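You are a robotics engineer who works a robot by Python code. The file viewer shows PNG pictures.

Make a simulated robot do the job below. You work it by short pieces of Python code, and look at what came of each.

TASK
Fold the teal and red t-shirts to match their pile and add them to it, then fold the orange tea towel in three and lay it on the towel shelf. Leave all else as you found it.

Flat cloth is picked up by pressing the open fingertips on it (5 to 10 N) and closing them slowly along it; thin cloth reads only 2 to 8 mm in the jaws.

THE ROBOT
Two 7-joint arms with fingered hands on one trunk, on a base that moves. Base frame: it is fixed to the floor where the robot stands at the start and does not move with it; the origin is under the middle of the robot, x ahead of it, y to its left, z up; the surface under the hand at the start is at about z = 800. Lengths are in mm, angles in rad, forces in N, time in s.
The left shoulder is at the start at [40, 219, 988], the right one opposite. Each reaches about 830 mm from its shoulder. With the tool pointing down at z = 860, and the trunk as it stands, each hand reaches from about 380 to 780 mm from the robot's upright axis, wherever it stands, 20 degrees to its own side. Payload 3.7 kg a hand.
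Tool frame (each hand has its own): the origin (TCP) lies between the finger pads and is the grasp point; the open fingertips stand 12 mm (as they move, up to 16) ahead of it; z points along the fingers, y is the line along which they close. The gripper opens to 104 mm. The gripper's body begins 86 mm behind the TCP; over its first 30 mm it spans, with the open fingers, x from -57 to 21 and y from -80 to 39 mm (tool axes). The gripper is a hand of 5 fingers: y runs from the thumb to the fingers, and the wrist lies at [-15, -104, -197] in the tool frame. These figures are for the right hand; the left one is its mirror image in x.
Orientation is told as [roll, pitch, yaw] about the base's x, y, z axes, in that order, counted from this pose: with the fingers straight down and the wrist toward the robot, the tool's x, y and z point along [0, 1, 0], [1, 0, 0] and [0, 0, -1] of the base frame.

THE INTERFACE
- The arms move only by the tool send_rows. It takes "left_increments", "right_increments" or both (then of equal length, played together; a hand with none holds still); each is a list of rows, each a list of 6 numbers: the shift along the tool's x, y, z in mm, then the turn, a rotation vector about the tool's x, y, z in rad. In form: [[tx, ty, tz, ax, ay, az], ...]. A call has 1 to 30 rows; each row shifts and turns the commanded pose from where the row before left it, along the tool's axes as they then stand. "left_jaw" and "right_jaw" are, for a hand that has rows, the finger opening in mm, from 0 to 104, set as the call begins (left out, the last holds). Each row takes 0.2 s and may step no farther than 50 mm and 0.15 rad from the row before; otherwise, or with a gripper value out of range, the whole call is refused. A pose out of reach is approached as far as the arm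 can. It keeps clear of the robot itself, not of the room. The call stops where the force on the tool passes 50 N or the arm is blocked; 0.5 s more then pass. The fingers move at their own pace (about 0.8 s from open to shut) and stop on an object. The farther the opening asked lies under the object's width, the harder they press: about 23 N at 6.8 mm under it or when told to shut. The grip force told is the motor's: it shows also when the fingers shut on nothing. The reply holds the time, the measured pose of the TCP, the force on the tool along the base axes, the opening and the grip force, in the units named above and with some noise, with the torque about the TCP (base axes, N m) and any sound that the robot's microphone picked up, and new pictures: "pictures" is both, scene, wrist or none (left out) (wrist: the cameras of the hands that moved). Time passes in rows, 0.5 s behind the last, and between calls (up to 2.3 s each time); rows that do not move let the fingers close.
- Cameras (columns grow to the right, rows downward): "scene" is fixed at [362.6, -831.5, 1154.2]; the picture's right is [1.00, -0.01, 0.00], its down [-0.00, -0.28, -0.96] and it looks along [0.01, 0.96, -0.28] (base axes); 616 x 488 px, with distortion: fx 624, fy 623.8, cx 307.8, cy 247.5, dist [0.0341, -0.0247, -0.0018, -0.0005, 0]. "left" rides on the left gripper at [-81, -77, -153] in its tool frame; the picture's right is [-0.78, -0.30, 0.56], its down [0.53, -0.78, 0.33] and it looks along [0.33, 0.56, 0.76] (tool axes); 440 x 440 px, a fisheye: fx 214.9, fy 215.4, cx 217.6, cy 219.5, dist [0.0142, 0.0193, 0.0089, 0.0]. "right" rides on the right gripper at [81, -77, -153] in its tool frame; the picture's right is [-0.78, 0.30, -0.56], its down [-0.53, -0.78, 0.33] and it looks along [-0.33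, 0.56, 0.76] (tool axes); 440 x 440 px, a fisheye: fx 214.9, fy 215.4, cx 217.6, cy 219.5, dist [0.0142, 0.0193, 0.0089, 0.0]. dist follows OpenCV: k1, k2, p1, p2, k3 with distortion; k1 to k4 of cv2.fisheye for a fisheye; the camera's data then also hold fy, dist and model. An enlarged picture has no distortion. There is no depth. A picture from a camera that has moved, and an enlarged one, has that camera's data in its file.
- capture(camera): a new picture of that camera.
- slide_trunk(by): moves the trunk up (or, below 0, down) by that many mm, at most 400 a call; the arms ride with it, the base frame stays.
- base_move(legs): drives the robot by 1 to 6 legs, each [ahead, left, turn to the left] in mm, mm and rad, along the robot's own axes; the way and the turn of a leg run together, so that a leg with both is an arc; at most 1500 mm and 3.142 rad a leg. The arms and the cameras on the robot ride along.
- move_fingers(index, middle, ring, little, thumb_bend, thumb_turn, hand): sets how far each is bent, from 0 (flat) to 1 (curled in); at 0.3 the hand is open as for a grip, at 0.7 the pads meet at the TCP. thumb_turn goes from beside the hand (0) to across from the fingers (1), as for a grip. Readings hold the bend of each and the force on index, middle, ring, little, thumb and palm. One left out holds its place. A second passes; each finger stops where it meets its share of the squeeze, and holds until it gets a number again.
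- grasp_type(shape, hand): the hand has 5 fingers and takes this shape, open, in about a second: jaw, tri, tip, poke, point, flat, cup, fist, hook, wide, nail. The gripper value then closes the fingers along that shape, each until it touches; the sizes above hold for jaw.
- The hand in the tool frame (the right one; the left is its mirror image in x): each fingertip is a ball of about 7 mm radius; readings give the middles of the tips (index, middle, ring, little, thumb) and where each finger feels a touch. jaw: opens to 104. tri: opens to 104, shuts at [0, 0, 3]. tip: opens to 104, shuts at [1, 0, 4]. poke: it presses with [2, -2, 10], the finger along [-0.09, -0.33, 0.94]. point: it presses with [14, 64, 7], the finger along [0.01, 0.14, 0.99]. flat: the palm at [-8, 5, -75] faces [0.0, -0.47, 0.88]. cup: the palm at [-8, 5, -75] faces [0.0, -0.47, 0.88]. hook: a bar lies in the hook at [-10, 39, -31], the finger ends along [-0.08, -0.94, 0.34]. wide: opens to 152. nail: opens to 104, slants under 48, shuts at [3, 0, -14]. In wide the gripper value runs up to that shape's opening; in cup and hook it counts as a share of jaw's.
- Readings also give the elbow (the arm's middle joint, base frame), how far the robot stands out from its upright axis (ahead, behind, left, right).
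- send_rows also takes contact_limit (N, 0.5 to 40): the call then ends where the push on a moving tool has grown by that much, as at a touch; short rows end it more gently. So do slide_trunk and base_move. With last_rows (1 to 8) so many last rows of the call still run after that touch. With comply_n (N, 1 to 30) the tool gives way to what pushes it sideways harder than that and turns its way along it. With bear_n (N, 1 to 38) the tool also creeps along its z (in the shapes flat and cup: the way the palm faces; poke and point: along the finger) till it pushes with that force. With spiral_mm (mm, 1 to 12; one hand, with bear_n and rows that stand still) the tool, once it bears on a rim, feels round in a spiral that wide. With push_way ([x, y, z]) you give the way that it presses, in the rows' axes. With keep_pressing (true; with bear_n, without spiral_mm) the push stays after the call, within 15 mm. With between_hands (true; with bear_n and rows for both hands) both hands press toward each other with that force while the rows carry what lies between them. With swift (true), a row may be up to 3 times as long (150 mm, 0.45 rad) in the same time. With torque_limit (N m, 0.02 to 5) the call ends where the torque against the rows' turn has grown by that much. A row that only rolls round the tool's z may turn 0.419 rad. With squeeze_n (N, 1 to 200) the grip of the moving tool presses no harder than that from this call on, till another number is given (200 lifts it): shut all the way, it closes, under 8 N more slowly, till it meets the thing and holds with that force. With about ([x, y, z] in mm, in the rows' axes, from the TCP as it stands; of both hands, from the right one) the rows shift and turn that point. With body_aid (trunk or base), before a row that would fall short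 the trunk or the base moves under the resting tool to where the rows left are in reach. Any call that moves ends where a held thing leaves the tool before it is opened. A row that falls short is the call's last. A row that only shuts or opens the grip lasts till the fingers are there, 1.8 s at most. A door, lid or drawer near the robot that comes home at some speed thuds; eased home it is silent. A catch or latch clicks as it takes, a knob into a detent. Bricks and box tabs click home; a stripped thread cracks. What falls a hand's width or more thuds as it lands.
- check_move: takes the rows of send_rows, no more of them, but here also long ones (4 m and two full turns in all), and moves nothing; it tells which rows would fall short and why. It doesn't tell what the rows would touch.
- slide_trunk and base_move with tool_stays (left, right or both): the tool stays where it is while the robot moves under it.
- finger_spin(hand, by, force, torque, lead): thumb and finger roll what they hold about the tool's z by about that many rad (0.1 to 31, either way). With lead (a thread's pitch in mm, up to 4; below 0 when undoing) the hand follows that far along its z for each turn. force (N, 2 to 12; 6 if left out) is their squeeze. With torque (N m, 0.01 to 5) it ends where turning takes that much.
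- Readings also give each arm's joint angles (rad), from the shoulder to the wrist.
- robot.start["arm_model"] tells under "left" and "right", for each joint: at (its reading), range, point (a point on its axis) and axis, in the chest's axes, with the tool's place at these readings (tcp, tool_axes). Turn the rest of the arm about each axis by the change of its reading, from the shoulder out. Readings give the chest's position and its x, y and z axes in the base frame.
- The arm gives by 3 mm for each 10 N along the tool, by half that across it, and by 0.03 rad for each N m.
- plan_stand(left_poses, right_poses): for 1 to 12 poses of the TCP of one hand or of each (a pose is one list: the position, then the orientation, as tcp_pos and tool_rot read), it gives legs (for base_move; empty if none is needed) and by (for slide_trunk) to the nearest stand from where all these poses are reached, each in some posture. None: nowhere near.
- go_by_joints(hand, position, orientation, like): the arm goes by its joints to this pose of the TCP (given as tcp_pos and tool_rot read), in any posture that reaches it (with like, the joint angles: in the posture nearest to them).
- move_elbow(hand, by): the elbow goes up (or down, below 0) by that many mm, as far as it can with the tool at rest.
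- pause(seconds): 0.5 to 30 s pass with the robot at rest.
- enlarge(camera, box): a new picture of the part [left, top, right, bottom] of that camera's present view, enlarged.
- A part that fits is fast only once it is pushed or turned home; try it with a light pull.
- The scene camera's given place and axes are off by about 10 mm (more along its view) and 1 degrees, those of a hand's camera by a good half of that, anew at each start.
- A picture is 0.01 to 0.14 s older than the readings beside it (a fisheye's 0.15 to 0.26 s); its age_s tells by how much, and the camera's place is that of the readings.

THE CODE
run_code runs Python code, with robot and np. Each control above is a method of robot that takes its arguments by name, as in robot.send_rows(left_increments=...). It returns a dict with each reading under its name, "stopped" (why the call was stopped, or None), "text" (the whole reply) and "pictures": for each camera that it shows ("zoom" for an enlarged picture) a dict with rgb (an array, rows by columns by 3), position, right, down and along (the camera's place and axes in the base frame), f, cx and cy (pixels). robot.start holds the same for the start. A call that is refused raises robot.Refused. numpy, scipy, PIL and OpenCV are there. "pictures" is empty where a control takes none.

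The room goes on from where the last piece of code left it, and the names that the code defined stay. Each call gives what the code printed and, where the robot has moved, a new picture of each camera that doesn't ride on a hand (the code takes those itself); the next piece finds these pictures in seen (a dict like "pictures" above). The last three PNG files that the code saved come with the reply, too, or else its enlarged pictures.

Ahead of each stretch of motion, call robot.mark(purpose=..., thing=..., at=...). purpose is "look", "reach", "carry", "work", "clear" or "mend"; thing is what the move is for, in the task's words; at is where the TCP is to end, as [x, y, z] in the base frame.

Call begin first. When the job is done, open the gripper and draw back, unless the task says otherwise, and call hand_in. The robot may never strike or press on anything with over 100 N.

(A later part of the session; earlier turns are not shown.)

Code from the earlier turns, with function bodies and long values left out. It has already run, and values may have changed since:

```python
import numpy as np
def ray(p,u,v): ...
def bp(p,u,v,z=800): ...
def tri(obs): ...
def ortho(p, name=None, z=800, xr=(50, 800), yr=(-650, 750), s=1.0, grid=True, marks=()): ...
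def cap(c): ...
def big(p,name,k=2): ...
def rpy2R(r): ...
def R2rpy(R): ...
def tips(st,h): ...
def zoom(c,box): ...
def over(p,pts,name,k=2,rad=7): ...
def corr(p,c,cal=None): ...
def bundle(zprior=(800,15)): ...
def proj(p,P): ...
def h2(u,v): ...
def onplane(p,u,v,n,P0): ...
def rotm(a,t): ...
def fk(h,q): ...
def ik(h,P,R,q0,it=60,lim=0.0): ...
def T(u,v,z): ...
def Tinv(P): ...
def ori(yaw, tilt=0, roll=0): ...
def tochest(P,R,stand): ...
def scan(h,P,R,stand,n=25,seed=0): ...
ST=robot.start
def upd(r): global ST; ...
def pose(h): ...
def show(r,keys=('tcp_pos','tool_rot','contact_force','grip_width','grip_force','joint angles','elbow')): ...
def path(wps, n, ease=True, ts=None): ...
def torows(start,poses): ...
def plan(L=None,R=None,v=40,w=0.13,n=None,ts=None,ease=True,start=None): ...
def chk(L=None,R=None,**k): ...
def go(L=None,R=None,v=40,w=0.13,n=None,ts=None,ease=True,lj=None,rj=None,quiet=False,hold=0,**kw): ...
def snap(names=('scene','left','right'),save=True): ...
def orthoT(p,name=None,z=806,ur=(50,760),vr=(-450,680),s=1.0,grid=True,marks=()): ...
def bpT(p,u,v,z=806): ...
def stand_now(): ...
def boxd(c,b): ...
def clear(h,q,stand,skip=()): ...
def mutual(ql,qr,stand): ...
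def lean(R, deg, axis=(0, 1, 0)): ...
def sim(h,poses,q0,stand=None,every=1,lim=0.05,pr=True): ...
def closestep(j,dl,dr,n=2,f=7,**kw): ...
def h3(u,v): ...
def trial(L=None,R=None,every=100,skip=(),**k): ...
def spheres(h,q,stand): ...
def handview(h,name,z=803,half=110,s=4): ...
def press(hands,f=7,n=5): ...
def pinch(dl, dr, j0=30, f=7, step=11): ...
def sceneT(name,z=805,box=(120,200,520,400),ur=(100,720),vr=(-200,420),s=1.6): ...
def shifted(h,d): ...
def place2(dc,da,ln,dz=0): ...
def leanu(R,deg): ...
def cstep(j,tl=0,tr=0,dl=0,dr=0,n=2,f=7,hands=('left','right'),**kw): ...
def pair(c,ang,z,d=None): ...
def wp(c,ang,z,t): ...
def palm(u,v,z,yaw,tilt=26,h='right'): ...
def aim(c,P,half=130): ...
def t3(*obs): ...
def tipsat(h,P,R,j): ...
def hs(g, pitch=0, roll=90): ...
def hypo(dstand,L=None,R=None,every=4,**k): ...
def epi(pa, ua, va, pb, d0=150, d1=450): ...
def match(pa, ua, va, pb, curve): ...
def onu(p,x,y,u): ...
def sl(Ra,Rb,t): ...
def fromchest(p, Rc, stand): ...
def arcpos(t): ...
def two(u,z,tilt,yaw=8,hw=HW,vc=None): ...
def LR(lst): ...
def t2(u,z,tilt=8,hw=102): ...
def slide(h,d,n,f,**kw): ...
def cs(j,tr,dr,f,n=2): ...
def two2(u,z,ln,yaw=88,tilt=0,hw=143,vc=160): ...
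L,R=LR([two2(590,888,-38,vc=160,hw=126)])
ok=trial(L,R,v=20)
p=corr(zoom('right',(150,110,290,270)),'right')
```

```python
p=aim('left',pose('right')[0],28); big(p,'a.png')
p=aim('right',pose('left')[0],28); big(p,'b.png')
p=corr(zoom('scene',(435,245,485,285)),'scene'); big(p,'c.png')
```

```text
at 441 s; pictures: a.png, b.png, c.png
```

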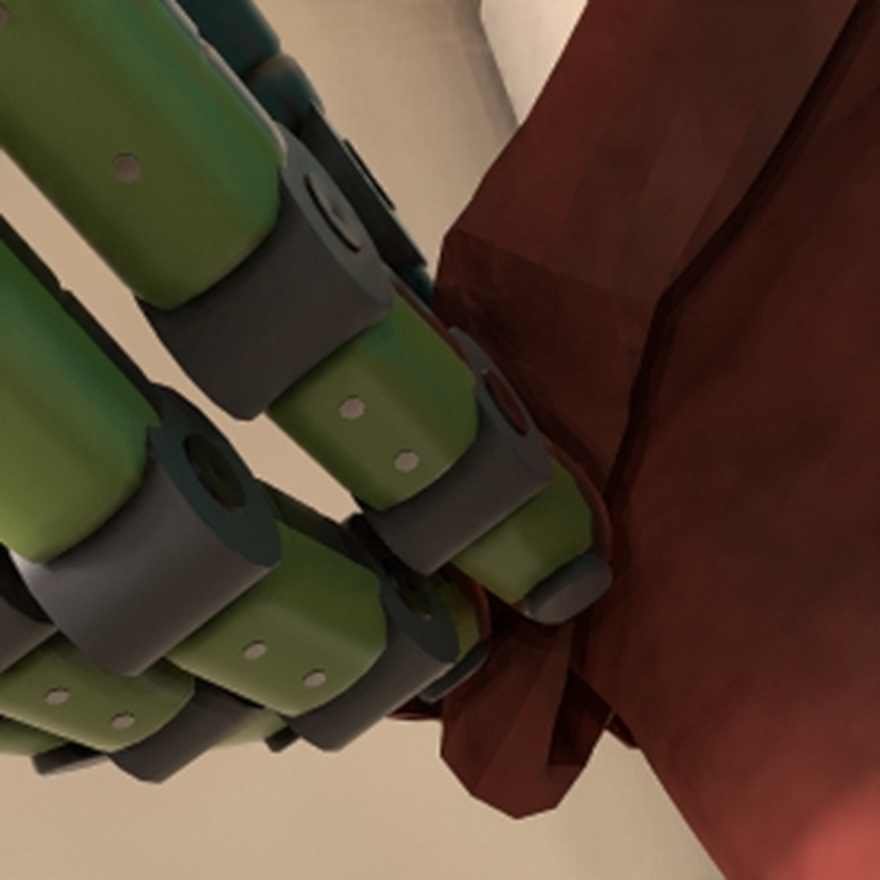

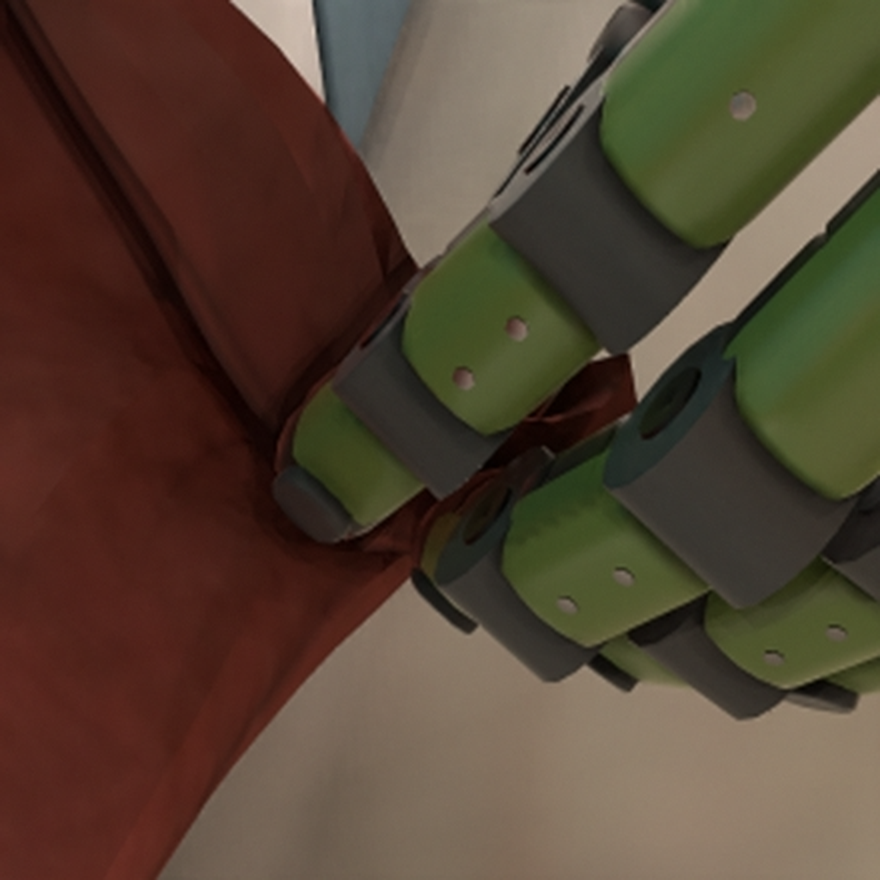

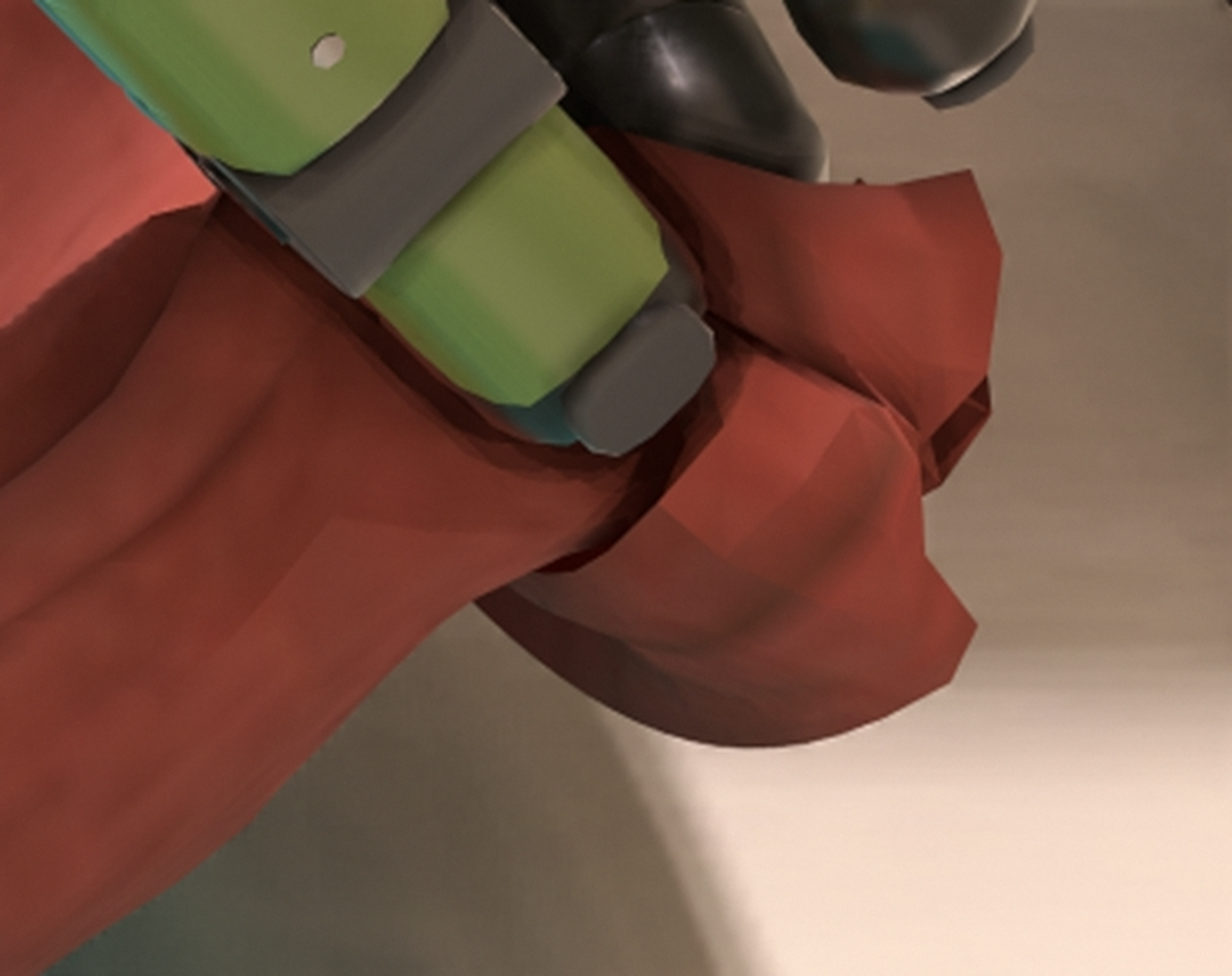

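```python
L,R=LR([two2(588,872,-35,yaw=52,vc=160,hw=145)])
ok=trial(L,R,v=20); print(ok)
if ok[0] and ok[1]>15:
    go(L,R,v=20,hold=1)
p=corr(zoom('scene',(380,210,520,320)),'scene'); big(p,'a.png')
p=corr(zoom('left',(100,110,290,300)),'left'); big(p,'b.png')
p=corr(zoom('right',(150,110,340,300)),'right'); big(p,'c.png')
```

```text
clear {'left': ((30, 'wrist', 'shelf'), 0), 'right': ((77, 'elbow', 'pile'), 6)} mutual ((136, 'fingers', 'fingers'), 0) end q {'left': [1.23, 0.83, -1.45, 1.63, 0.76, -0.42, 0.12], 'right': [1.13, 0.78, -1.29, 1.62, 0.78, -0.49, 0.01]}
7 rows; every row is in reach
left fingertips at the last pose, as now bent (base frame): [[612.0, 248.0, 868.0], [622.0, 259.0, 877.0], [630.0, 274.0, 884.0], [634.0, 281.0, 902.0], [609.0, 262.0, 871.0]]
right fingertips at the last pose, as now bent (base frame): [[594.0, -21.0, 871.0], [601.0, -33.0, 878.0], [606.0, -47.0, 886.0], [609.0, -55.0, 903.0], [588.0, -34.0, 870.0]]
(True, 30, 136)
t 442.6 stopped: None base [-33.8, 156.8, -0.079] chest [-29.0, 156.8, 1114.0]
  left T [586.0, 306.0, 872.0] tcp_pos=[607.3, 261.5, 872.0] tool_rot=[0.5, -0.366, -1.079] contact_force=[0.2, -0.8, 0.3] grip_width=3.8 grip_force=22.4 joint angles=[1.208, 0.822, -1.407, 1.628, 0.792, -0.424, 0.068] elbow=[255.5, 575.8, 1036.1]
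  right T [588.0, 13.0, 872.0] tcp_pos=[586.9, -30.2, 871.9] tool_rot=[-0.503, -0.361, 0.932] contact_force=[-1.0, 2.2, -0.4] grip_width=1.1 grip_force=21.9 joint angles=[1.115, 0.789, -1.274, 1.632, 0.787, -0.494, -0.005] elbow=[191.7, -293.1, 1012.4]
   left joints allow a turn about the tool's z of: [0.175, -4.014] | right joints allow a turn about the tool's z of: [3.84, -0.175]
at 443 s; pictures: scene, a.png, b.png, c.png
```

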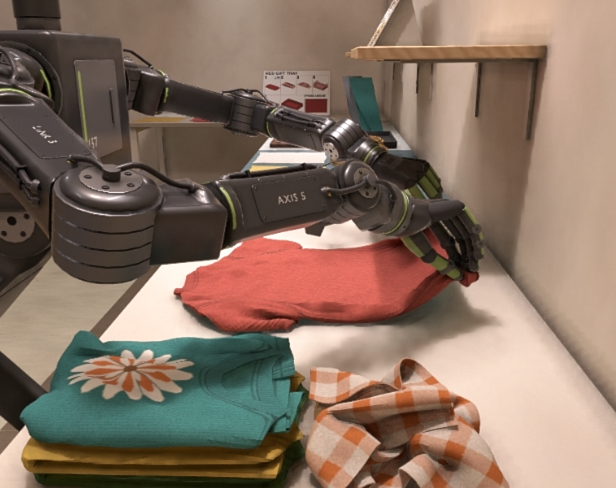

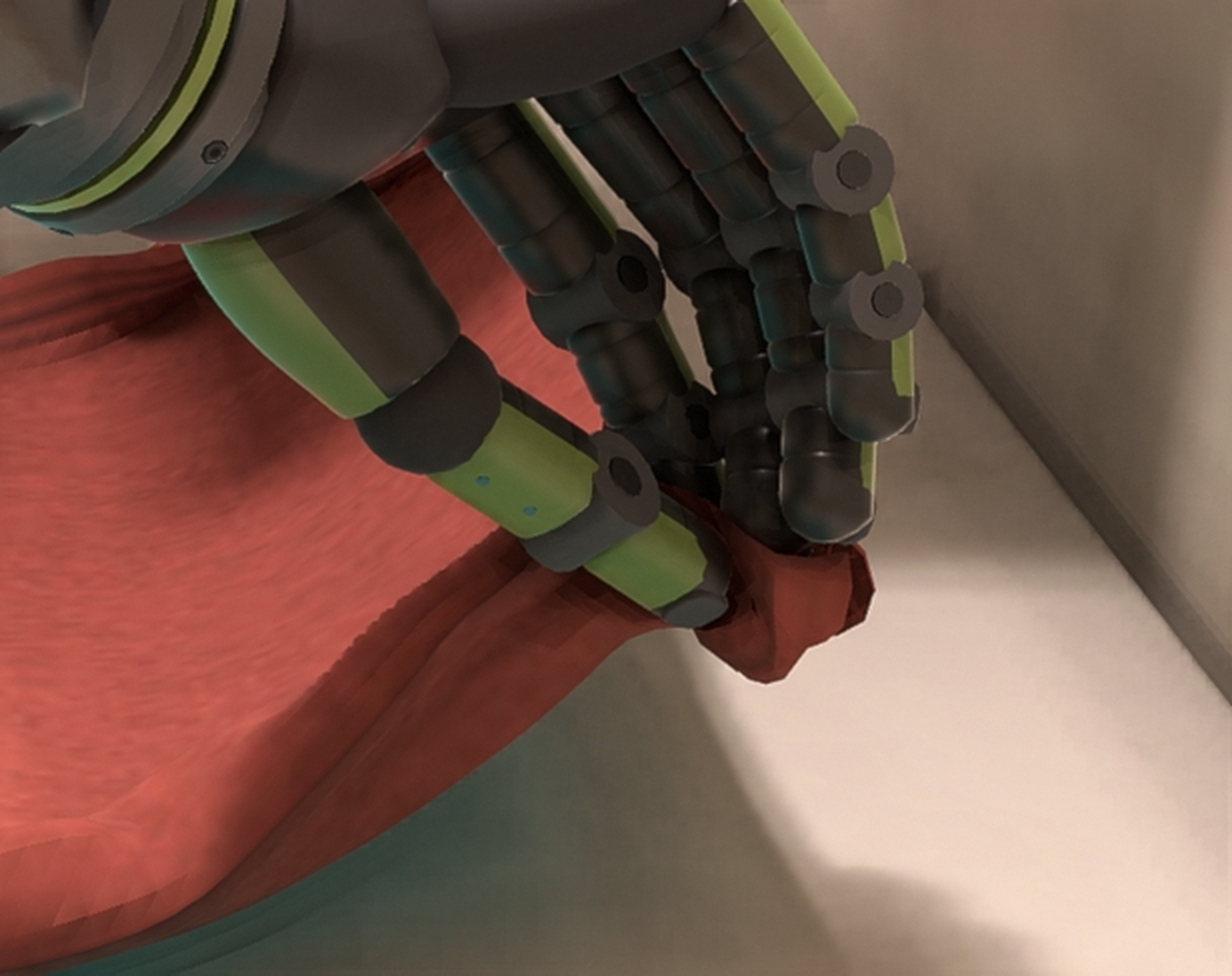

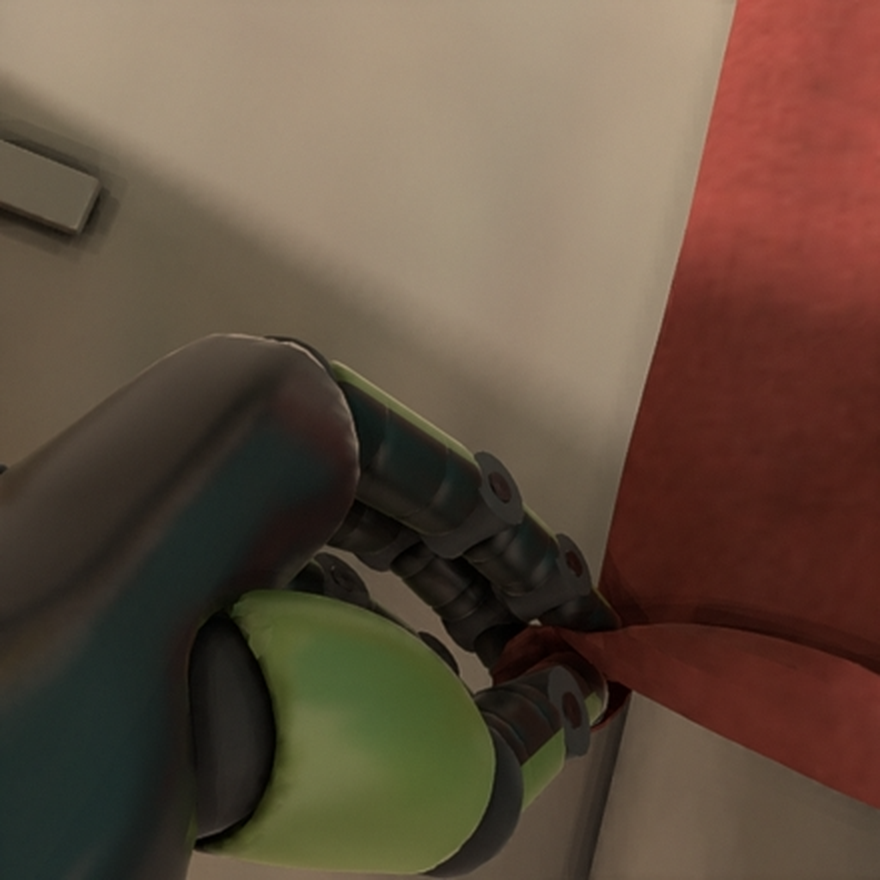

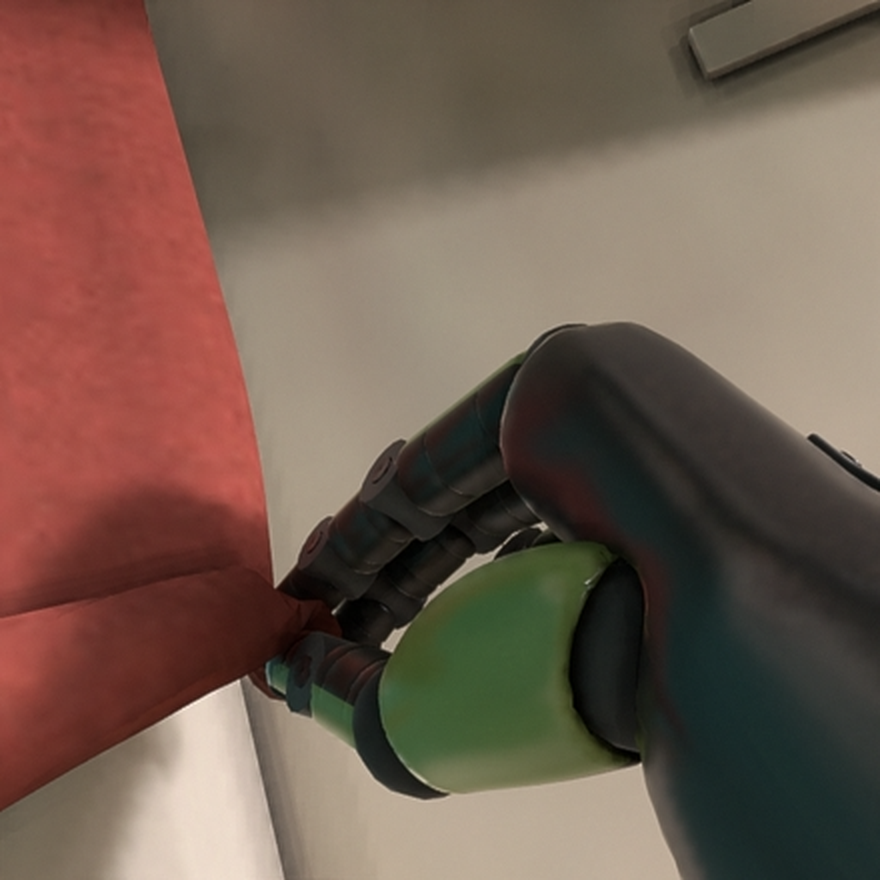

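```python
robot.mark(purpose='work',thing='red t-shirt',at=T(565,305,819).tolist())
L,R=LR([two2(606,842,-28,yaw=52,vc=160,hw=145),two2(590,826,-22,yaw=56,vc=160,hw=145),two2(566,819,-16,yaw=60,vc=160,hw=145)])
ok=trial(L,R,v=14); print(ok)
if ok[0] and ok[1]>15:
    go(L,R,v=14,ease=False)
sceneT('a.png',box=(140,200,500,360),ur=(100,720),vr=(-150,480),s=1.4)
p=corr(zoom('left',(140,40,380,280)),'left'); big(p,'b.png')
p=corr(zoom('right',(60,40,300,280)),'right'); big(p,'c.png')
```

```text
clear {'left': ((68, 'fingers', 'wall'), 3), 'right': ((68, 'fingers', 'wall'), 3)} mutual ((192, 'knuckle', 'knuckle'), 9) end q {'left': [1.36, 0.74, -1.63, 1.41, 1.59, -0.55, -0.52], 'right': [1.25, 0.7, -1.45, 1.41, 1.47, -0.64, -0.5]}
10 rows; every row is in reach
left fingertips at the last pose, as now bent (base frame): [[588.0, 249.0, 815.0], [602.0, 258.0, 820.0], [614.0, 271.0, 825.0], [624.0, 275.0, 841.0], [589.0, 262.0, 819.0]]
right fingertips at the last pose, as now bent (base frame): [[571.0, -17.0, 816.0], [581.0, -28.0, 819.0], [590.0, -41.0, 826.0], [600.0, -47.0, 842.0], [566.0, -31.0, 817.0]]
(True, 68, 192)
t 445.2 stopped: None base [-33.8, 156.8, -0.079] chest [-29.0, 157.1, 1115.0]
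  left T [568.0, 303.0, 819.0] tcp_pos=[588.9, 260.1, 819.2] tool_rot=[0.245, -0.138, -1.135] contact_force=[0.8, -1.2, 0.6] grip_width=3.8 grip_force=22.0 joint angles=[1.36, 0.726, -1.616, 1.408, 1.569, -0.55, -0.506] elbow=[282.1, 548.8, 1062.9]
  right T [567.0, 16.0, 820.0] tcp_pos=[566.3, -26.0, 820.0] tool_rot=[-0.247, -0.142, 0.991] contact_force=[0.4, 1.1, 0.7] grip_width=1.1 grip_force=22.2 joint angles=[1.234, 0.71, -1.415, 1.419, 1.44, -0.648, -0.489] elbow=[217.4, -274.4, 1034.5]
   left joints allow a turn about the tool's z of: [1.396, 0.0] | right joints allow a turn about the tool's z of: [3.491, -1.396]
at 445 s; pictures: scene, a.png, b.png, c.png
```

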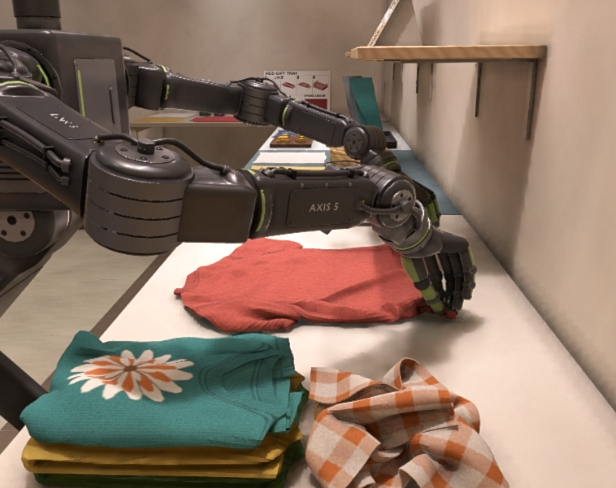

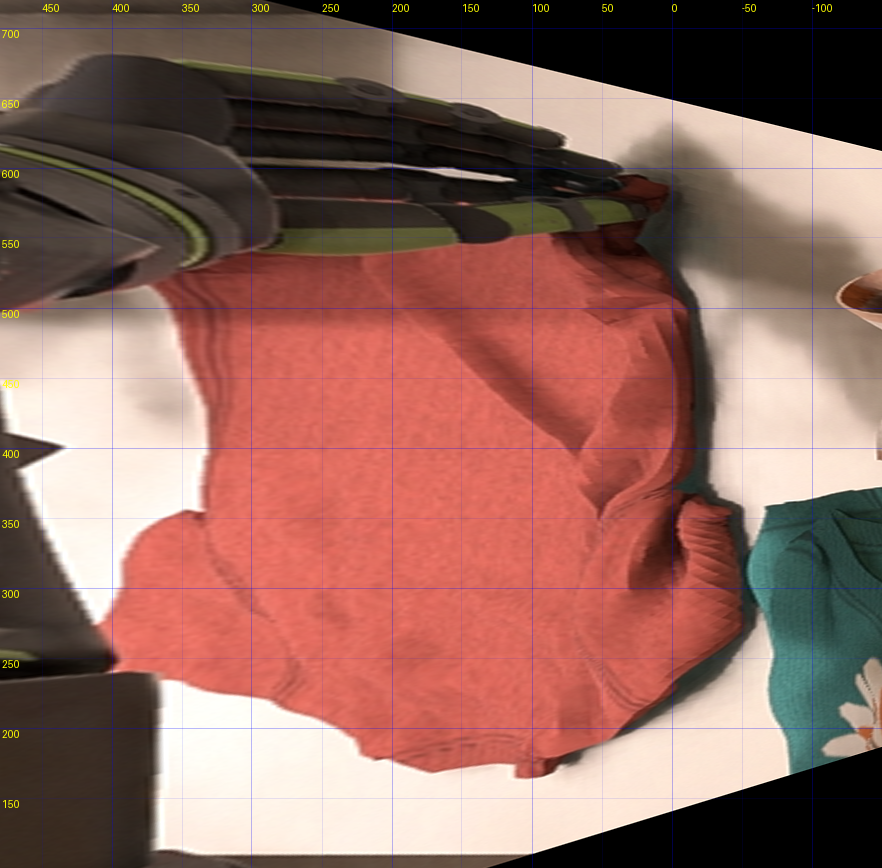

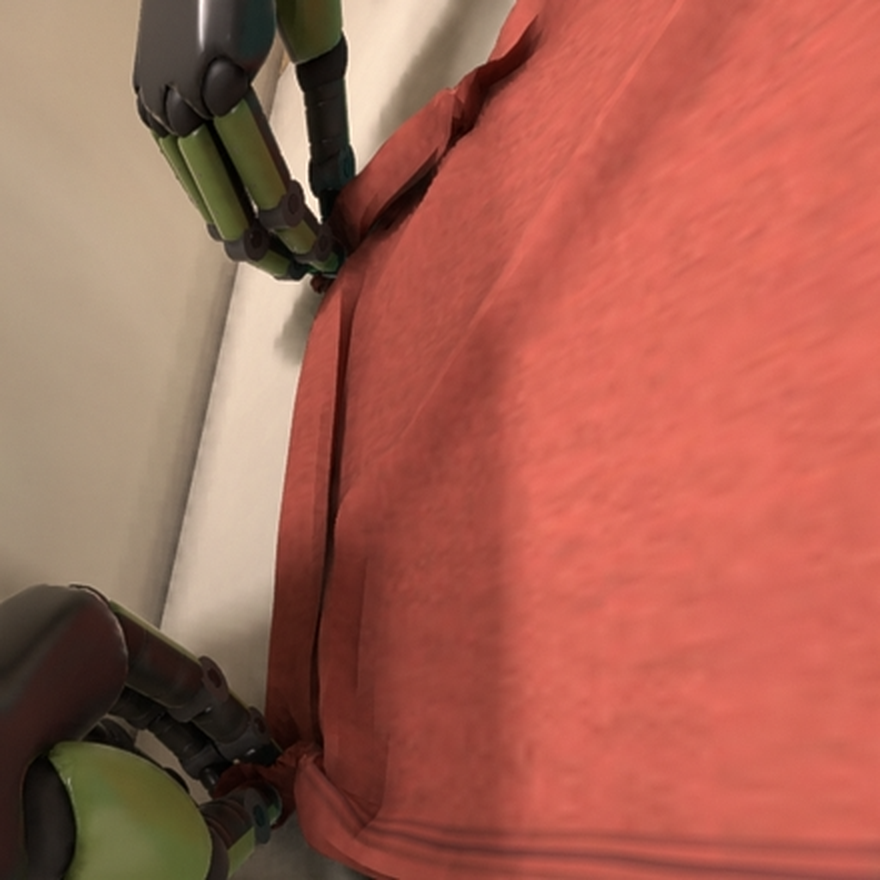

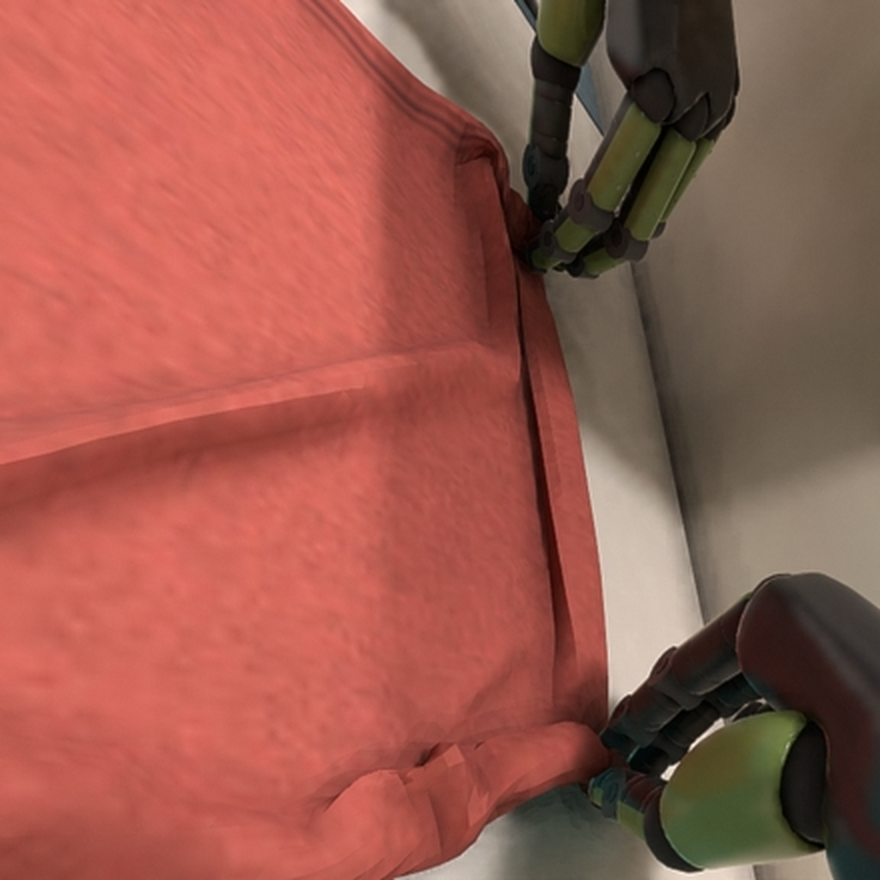

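```python
pl=corr(zoom('left',(140,40,380,280)),'left'); orthoT(pl,'a.png',z=806,ur=(480,680),vr=(-20,340),s=3)
L,R=LR([two2(609,817.5,-14,yaw=68,vc=160,hw=146)])
ok=trial(L,R,v=12); print(ok)
if ok[0] and ok[1]>15:
    go(L,R,v=12)
pl=corr(zoom('left',(140,40,380,280)),'left'); orthoT(pl,'b.png',z=806,ur=(480,680),vr=(-20,340),s=3)
pr=corr(zoom('right',(60,40,300,280)),'right'); big(pr,'c.png')
```

```text
clear {'left': ((56, 'fingers', 'wall'), 5), 'right': ((56, 'fingers', 'wall'), 5)} mutual ((188, 'fingers', 'fingers'), 5) end q {'left': [1.32, 0.56, -1.49, 1.03, 1.87, -0.76, -1.01], 'right': [1.25, 0.52, -1.34, 1.02, 1.73, -0.83, -0.97]}
6 rows; every row is in reach
left fingertips at the last pose, as now bent (base frame): [[628.0, 249.0, 813.0], [643.0, 256.0, 817.0], [656.0, 267.0, 822.0], [668.0, 269.0, 839.0], [630.0, 262.0, 817.0]]
right fingertips at the last pose, as now bent (base frame): [[611.0, -22.0, 813.0], [623.0, -31.0, 816.0], [634.0, -43.0, 823.0], [645.0, -47.0, 838.0], [608.0, -36.0, 815.0]]
(True, 56, 188)
t 446.9 stopped: None base [-33.8, 156.8, -0.079] chest [-28.9, 157.0, 1115.2]
  left T [611.0, 306.0, 818.0] tcp_pos=[631.9, 260.0, 817.5] tool_rot=[0.222, -0.088, -1.27] contact_force=[-0.4, -1.8, 0.9] grip_width=3.8 grip_force=21.9 joint angles=[1.332, 0.55, -1.492, 1.021, 1.88, -0.77, -1.016] elbow=[306.6, 503.4, 1052.5]
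  right T [610.0, 14.0, 817.0] tcp_pos=[609.3, -31.1, 817.1] tool_rot=[-0.228, -0.085, 1.123] contact_force=[-0.6, 2.0, 1.9] grip_width=1.1 grip_force=22.0 joint angles=[1.262, 0.532, -1.347, 1.038, 1.724, -0.822, -0.955] elbow=[251.2, -229.5, 1035.8]
   left joints allow a turn about the tool's z of: [0.524, -0.175] | right joints allow a turn about the tool's z of: [0.349, -0.524]
at 447 s; pictures: scene, a.png, b.png, c.png
```

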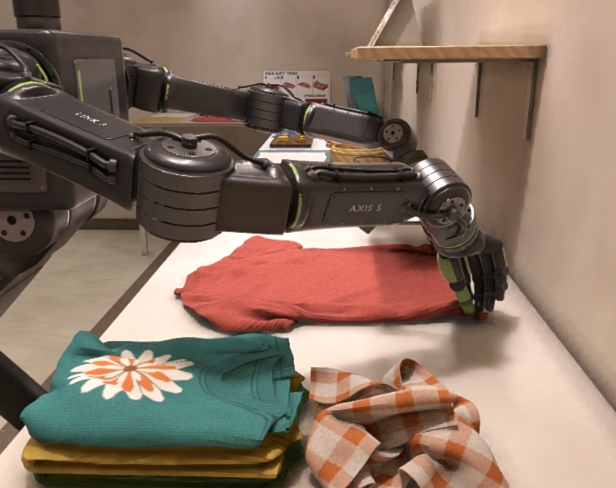

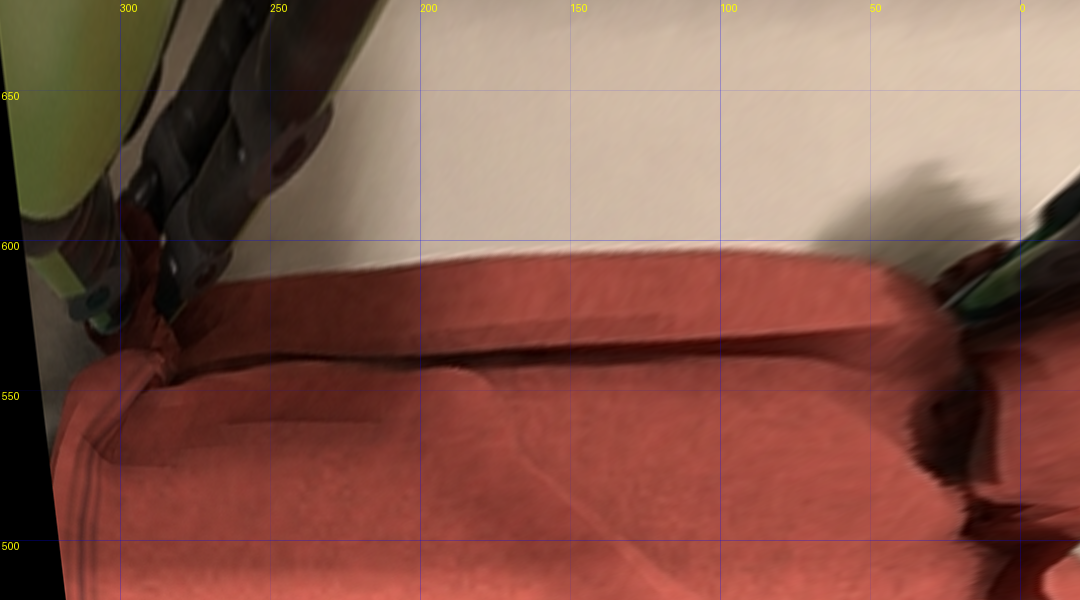

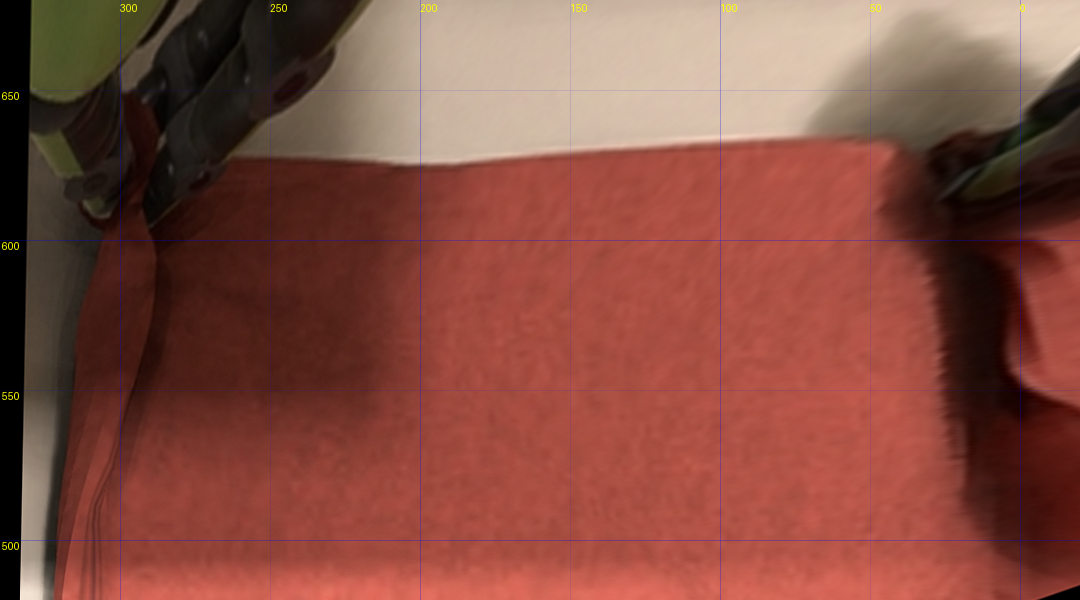

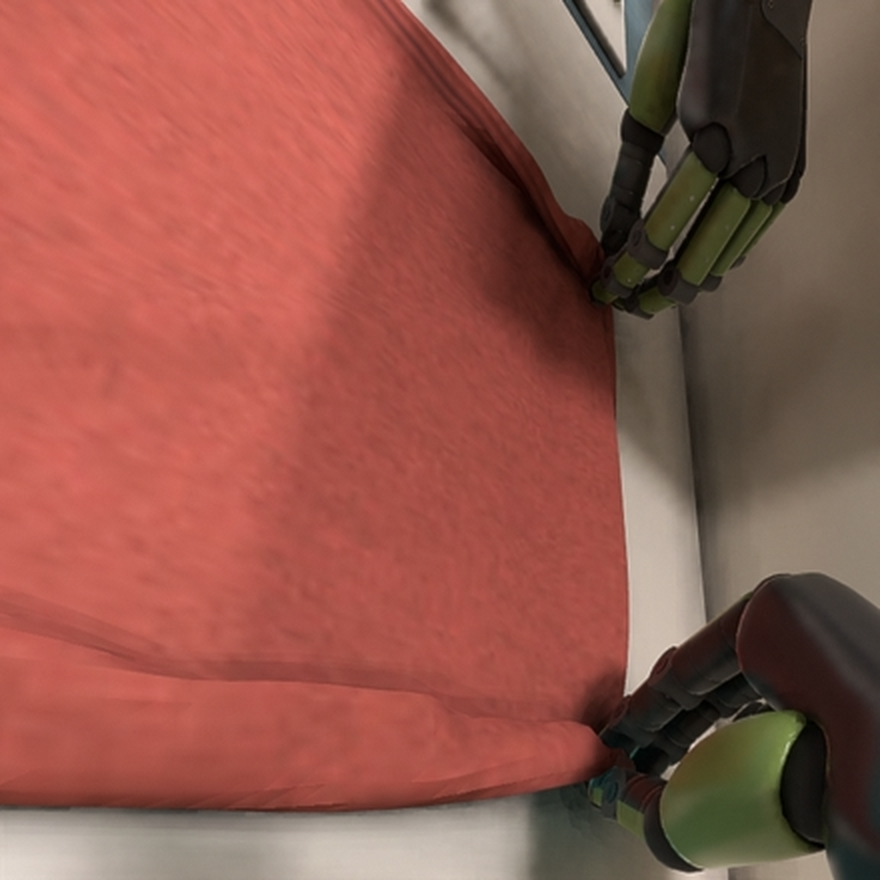

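```python
robot.mark(purpose='clear',thing='red t-shirt',at=T(610,360,850).tolist())
L,R=LR([two2(610,817.5,-12,yaw=72,vc=160,hw=158),two2(612,817.5,-10,yaw=78,vc=160,hw=185),two2(612,820,-10,yaw=80,vc=160,hw=205),two2(600,850,-18,yaw=80,vc=160,hw=215)])
ok=trial(L,R,v=10); print(ok)
if ok[0] and ok[1]>15:
    go(L,R,v=10,ease=False,lj=26,rj=26)
sceneT('a.png',box=(140,200,520,360),ur=(100,720),vr=(-150,480),s=1.4)
pl=corr(zoom('left',(140,40,380,280)),'left'); orthoT(pl,'b.png',z=804,ur=(480,680),vr=(-40,380),s=3)
pr=corr(zoom('right',(60,40,300,280)),'right'); orthoT(pr,'c.png',z=804,ur=(480,680),vr=(-40,380),s=3)
```

```text
clear {'left': ((40, 'wrist', 'shelf'), 17), 'right': ((52, 'fingers', 'wall'), 8)} mutual ((188, 'knuckle', 'knuckle'), 0) end q {'left': [1.34, 0.68, -1.4, 1.01, 1.98, -0.97, -1.37], 'right': [1.28, 0.64, -1.26, 1.01, 1.85, -1.01, -1.33]}
18 rows; every row is in reach
left fingertips at the last pose, as now bent (base frame): [[621.0, 319.0, 843.0], [636.0, 323.0, 850.0], [651.0, 331.0, 857.0], [661.0, 330.0, 874.0], [625.0, 331.0, 850.0]]
right fingertips at the last pose, as now bent (base frame): [[594.0, -90.0, 845.0], [607.0, -96.0, 850.0], [620.0, -105.0, 858.0], [630.0, -107.0, 874.0], [594.0, -104.0, 848.0]]
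(True, 40, 188)
t 450.4 stopped: None base [-33.8, 156.8, -0.079] chest [-28.8, 157.1, 1114.8]
  left T [598.0, 377.0, 850.0] tcp_pos=[623.8, 331.3, 850.3] tool_rot=[0.311, -0.055, -1.481] contact_force=[-1.0, 0.0, 0.5] grip_width=26.4 grip_force=0.1 joint angles=[1.347, 0.682, -1.407, 1.028, 1.986, -0.962, -1.374] elbow=[288.0, 536.4, 1063.2]
  right T [599.0, -56.0, 850.0] tcp_pos=[592.7, -100.7, 850.1] tool_rot=[-0.305, -0.056, 1.326] contact_force=[-0.1, -0.1, -0.9] grip_width=25.2 grip_force=0.0 joint angles=[1.279, 0.66, -1.265, 1.038, 1.861, -1.004, -1.314] elbow=[229.8, -261.6, 1043.4]
   left joints allow a turn about the tool's z of: [0.698, -0.524] | right joints allow a turn about the tool's z of: [0.524, -0.698]
at 450 s; pictures: scene, a.png, b.png, c.png
```

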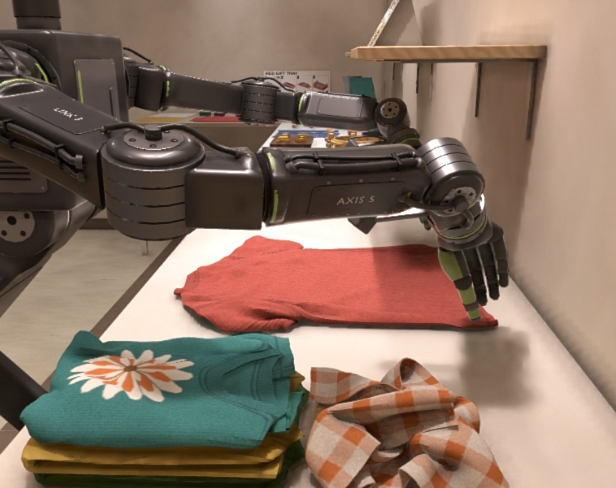

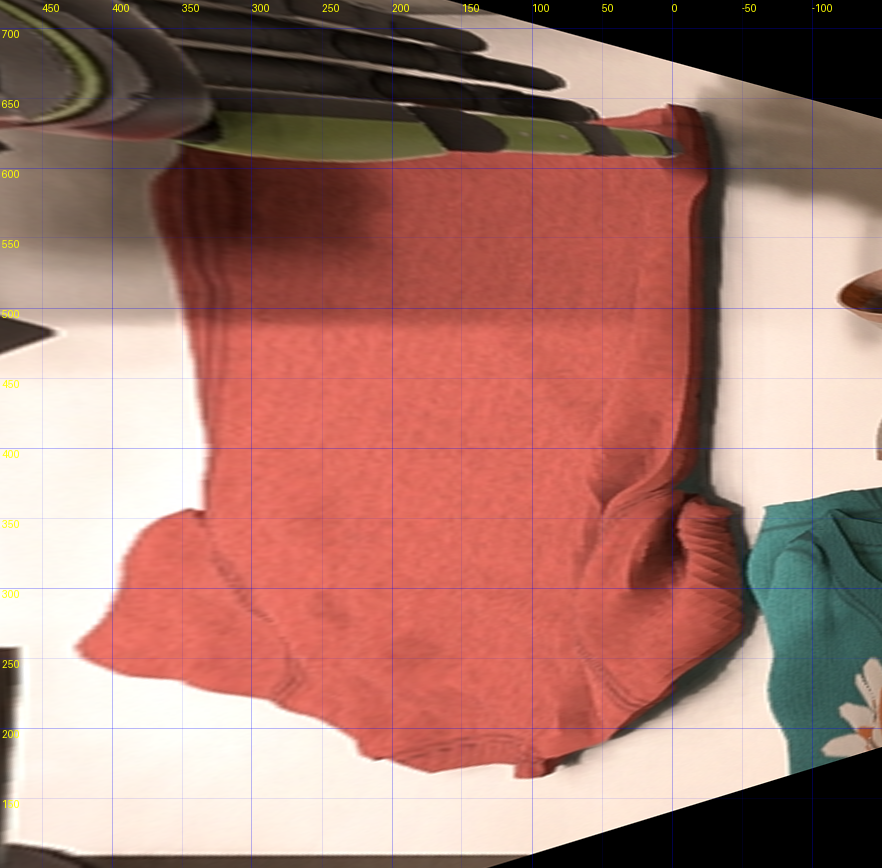

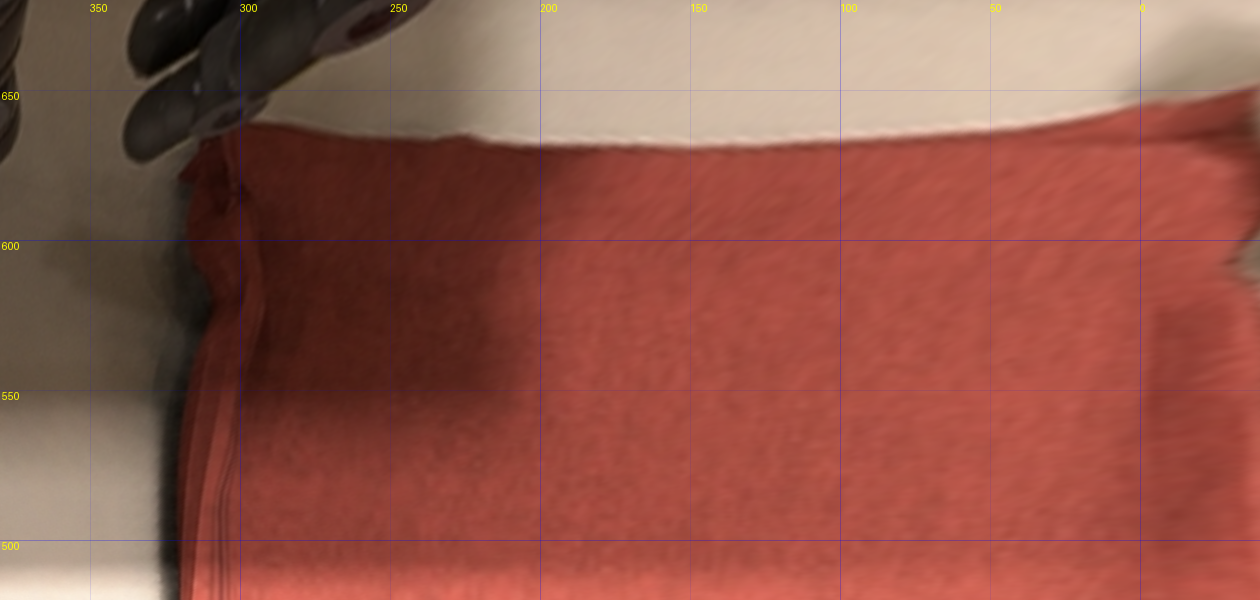

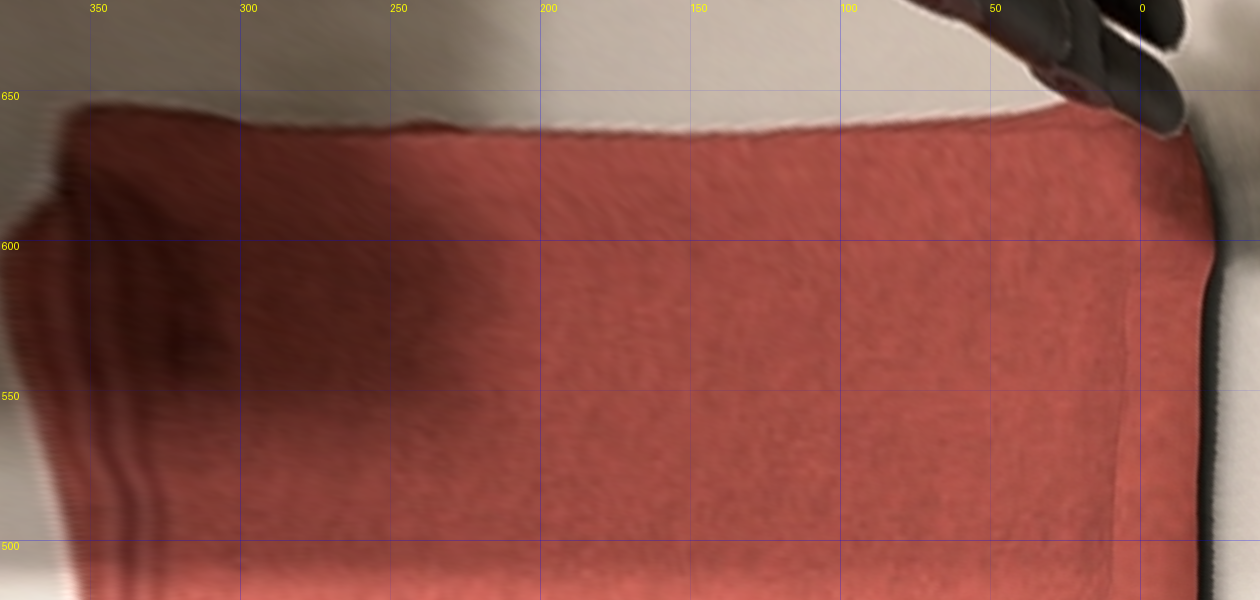

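```python
S=snap(save=False)
orthoT(S['left'],'a.png',z=805,ur=(130,680),vr=(-100,460),s=1.7)
orthoT(S['right'],'b.png',z=805,ur=(130,680),vr=(-100,460),s=1.7)
p=corr(zoom('scene',(165,225,335,345)),'scene'); big(p,'c.png')
```

```text
at 450 s; pictures: a.png, b.png, c.png
```

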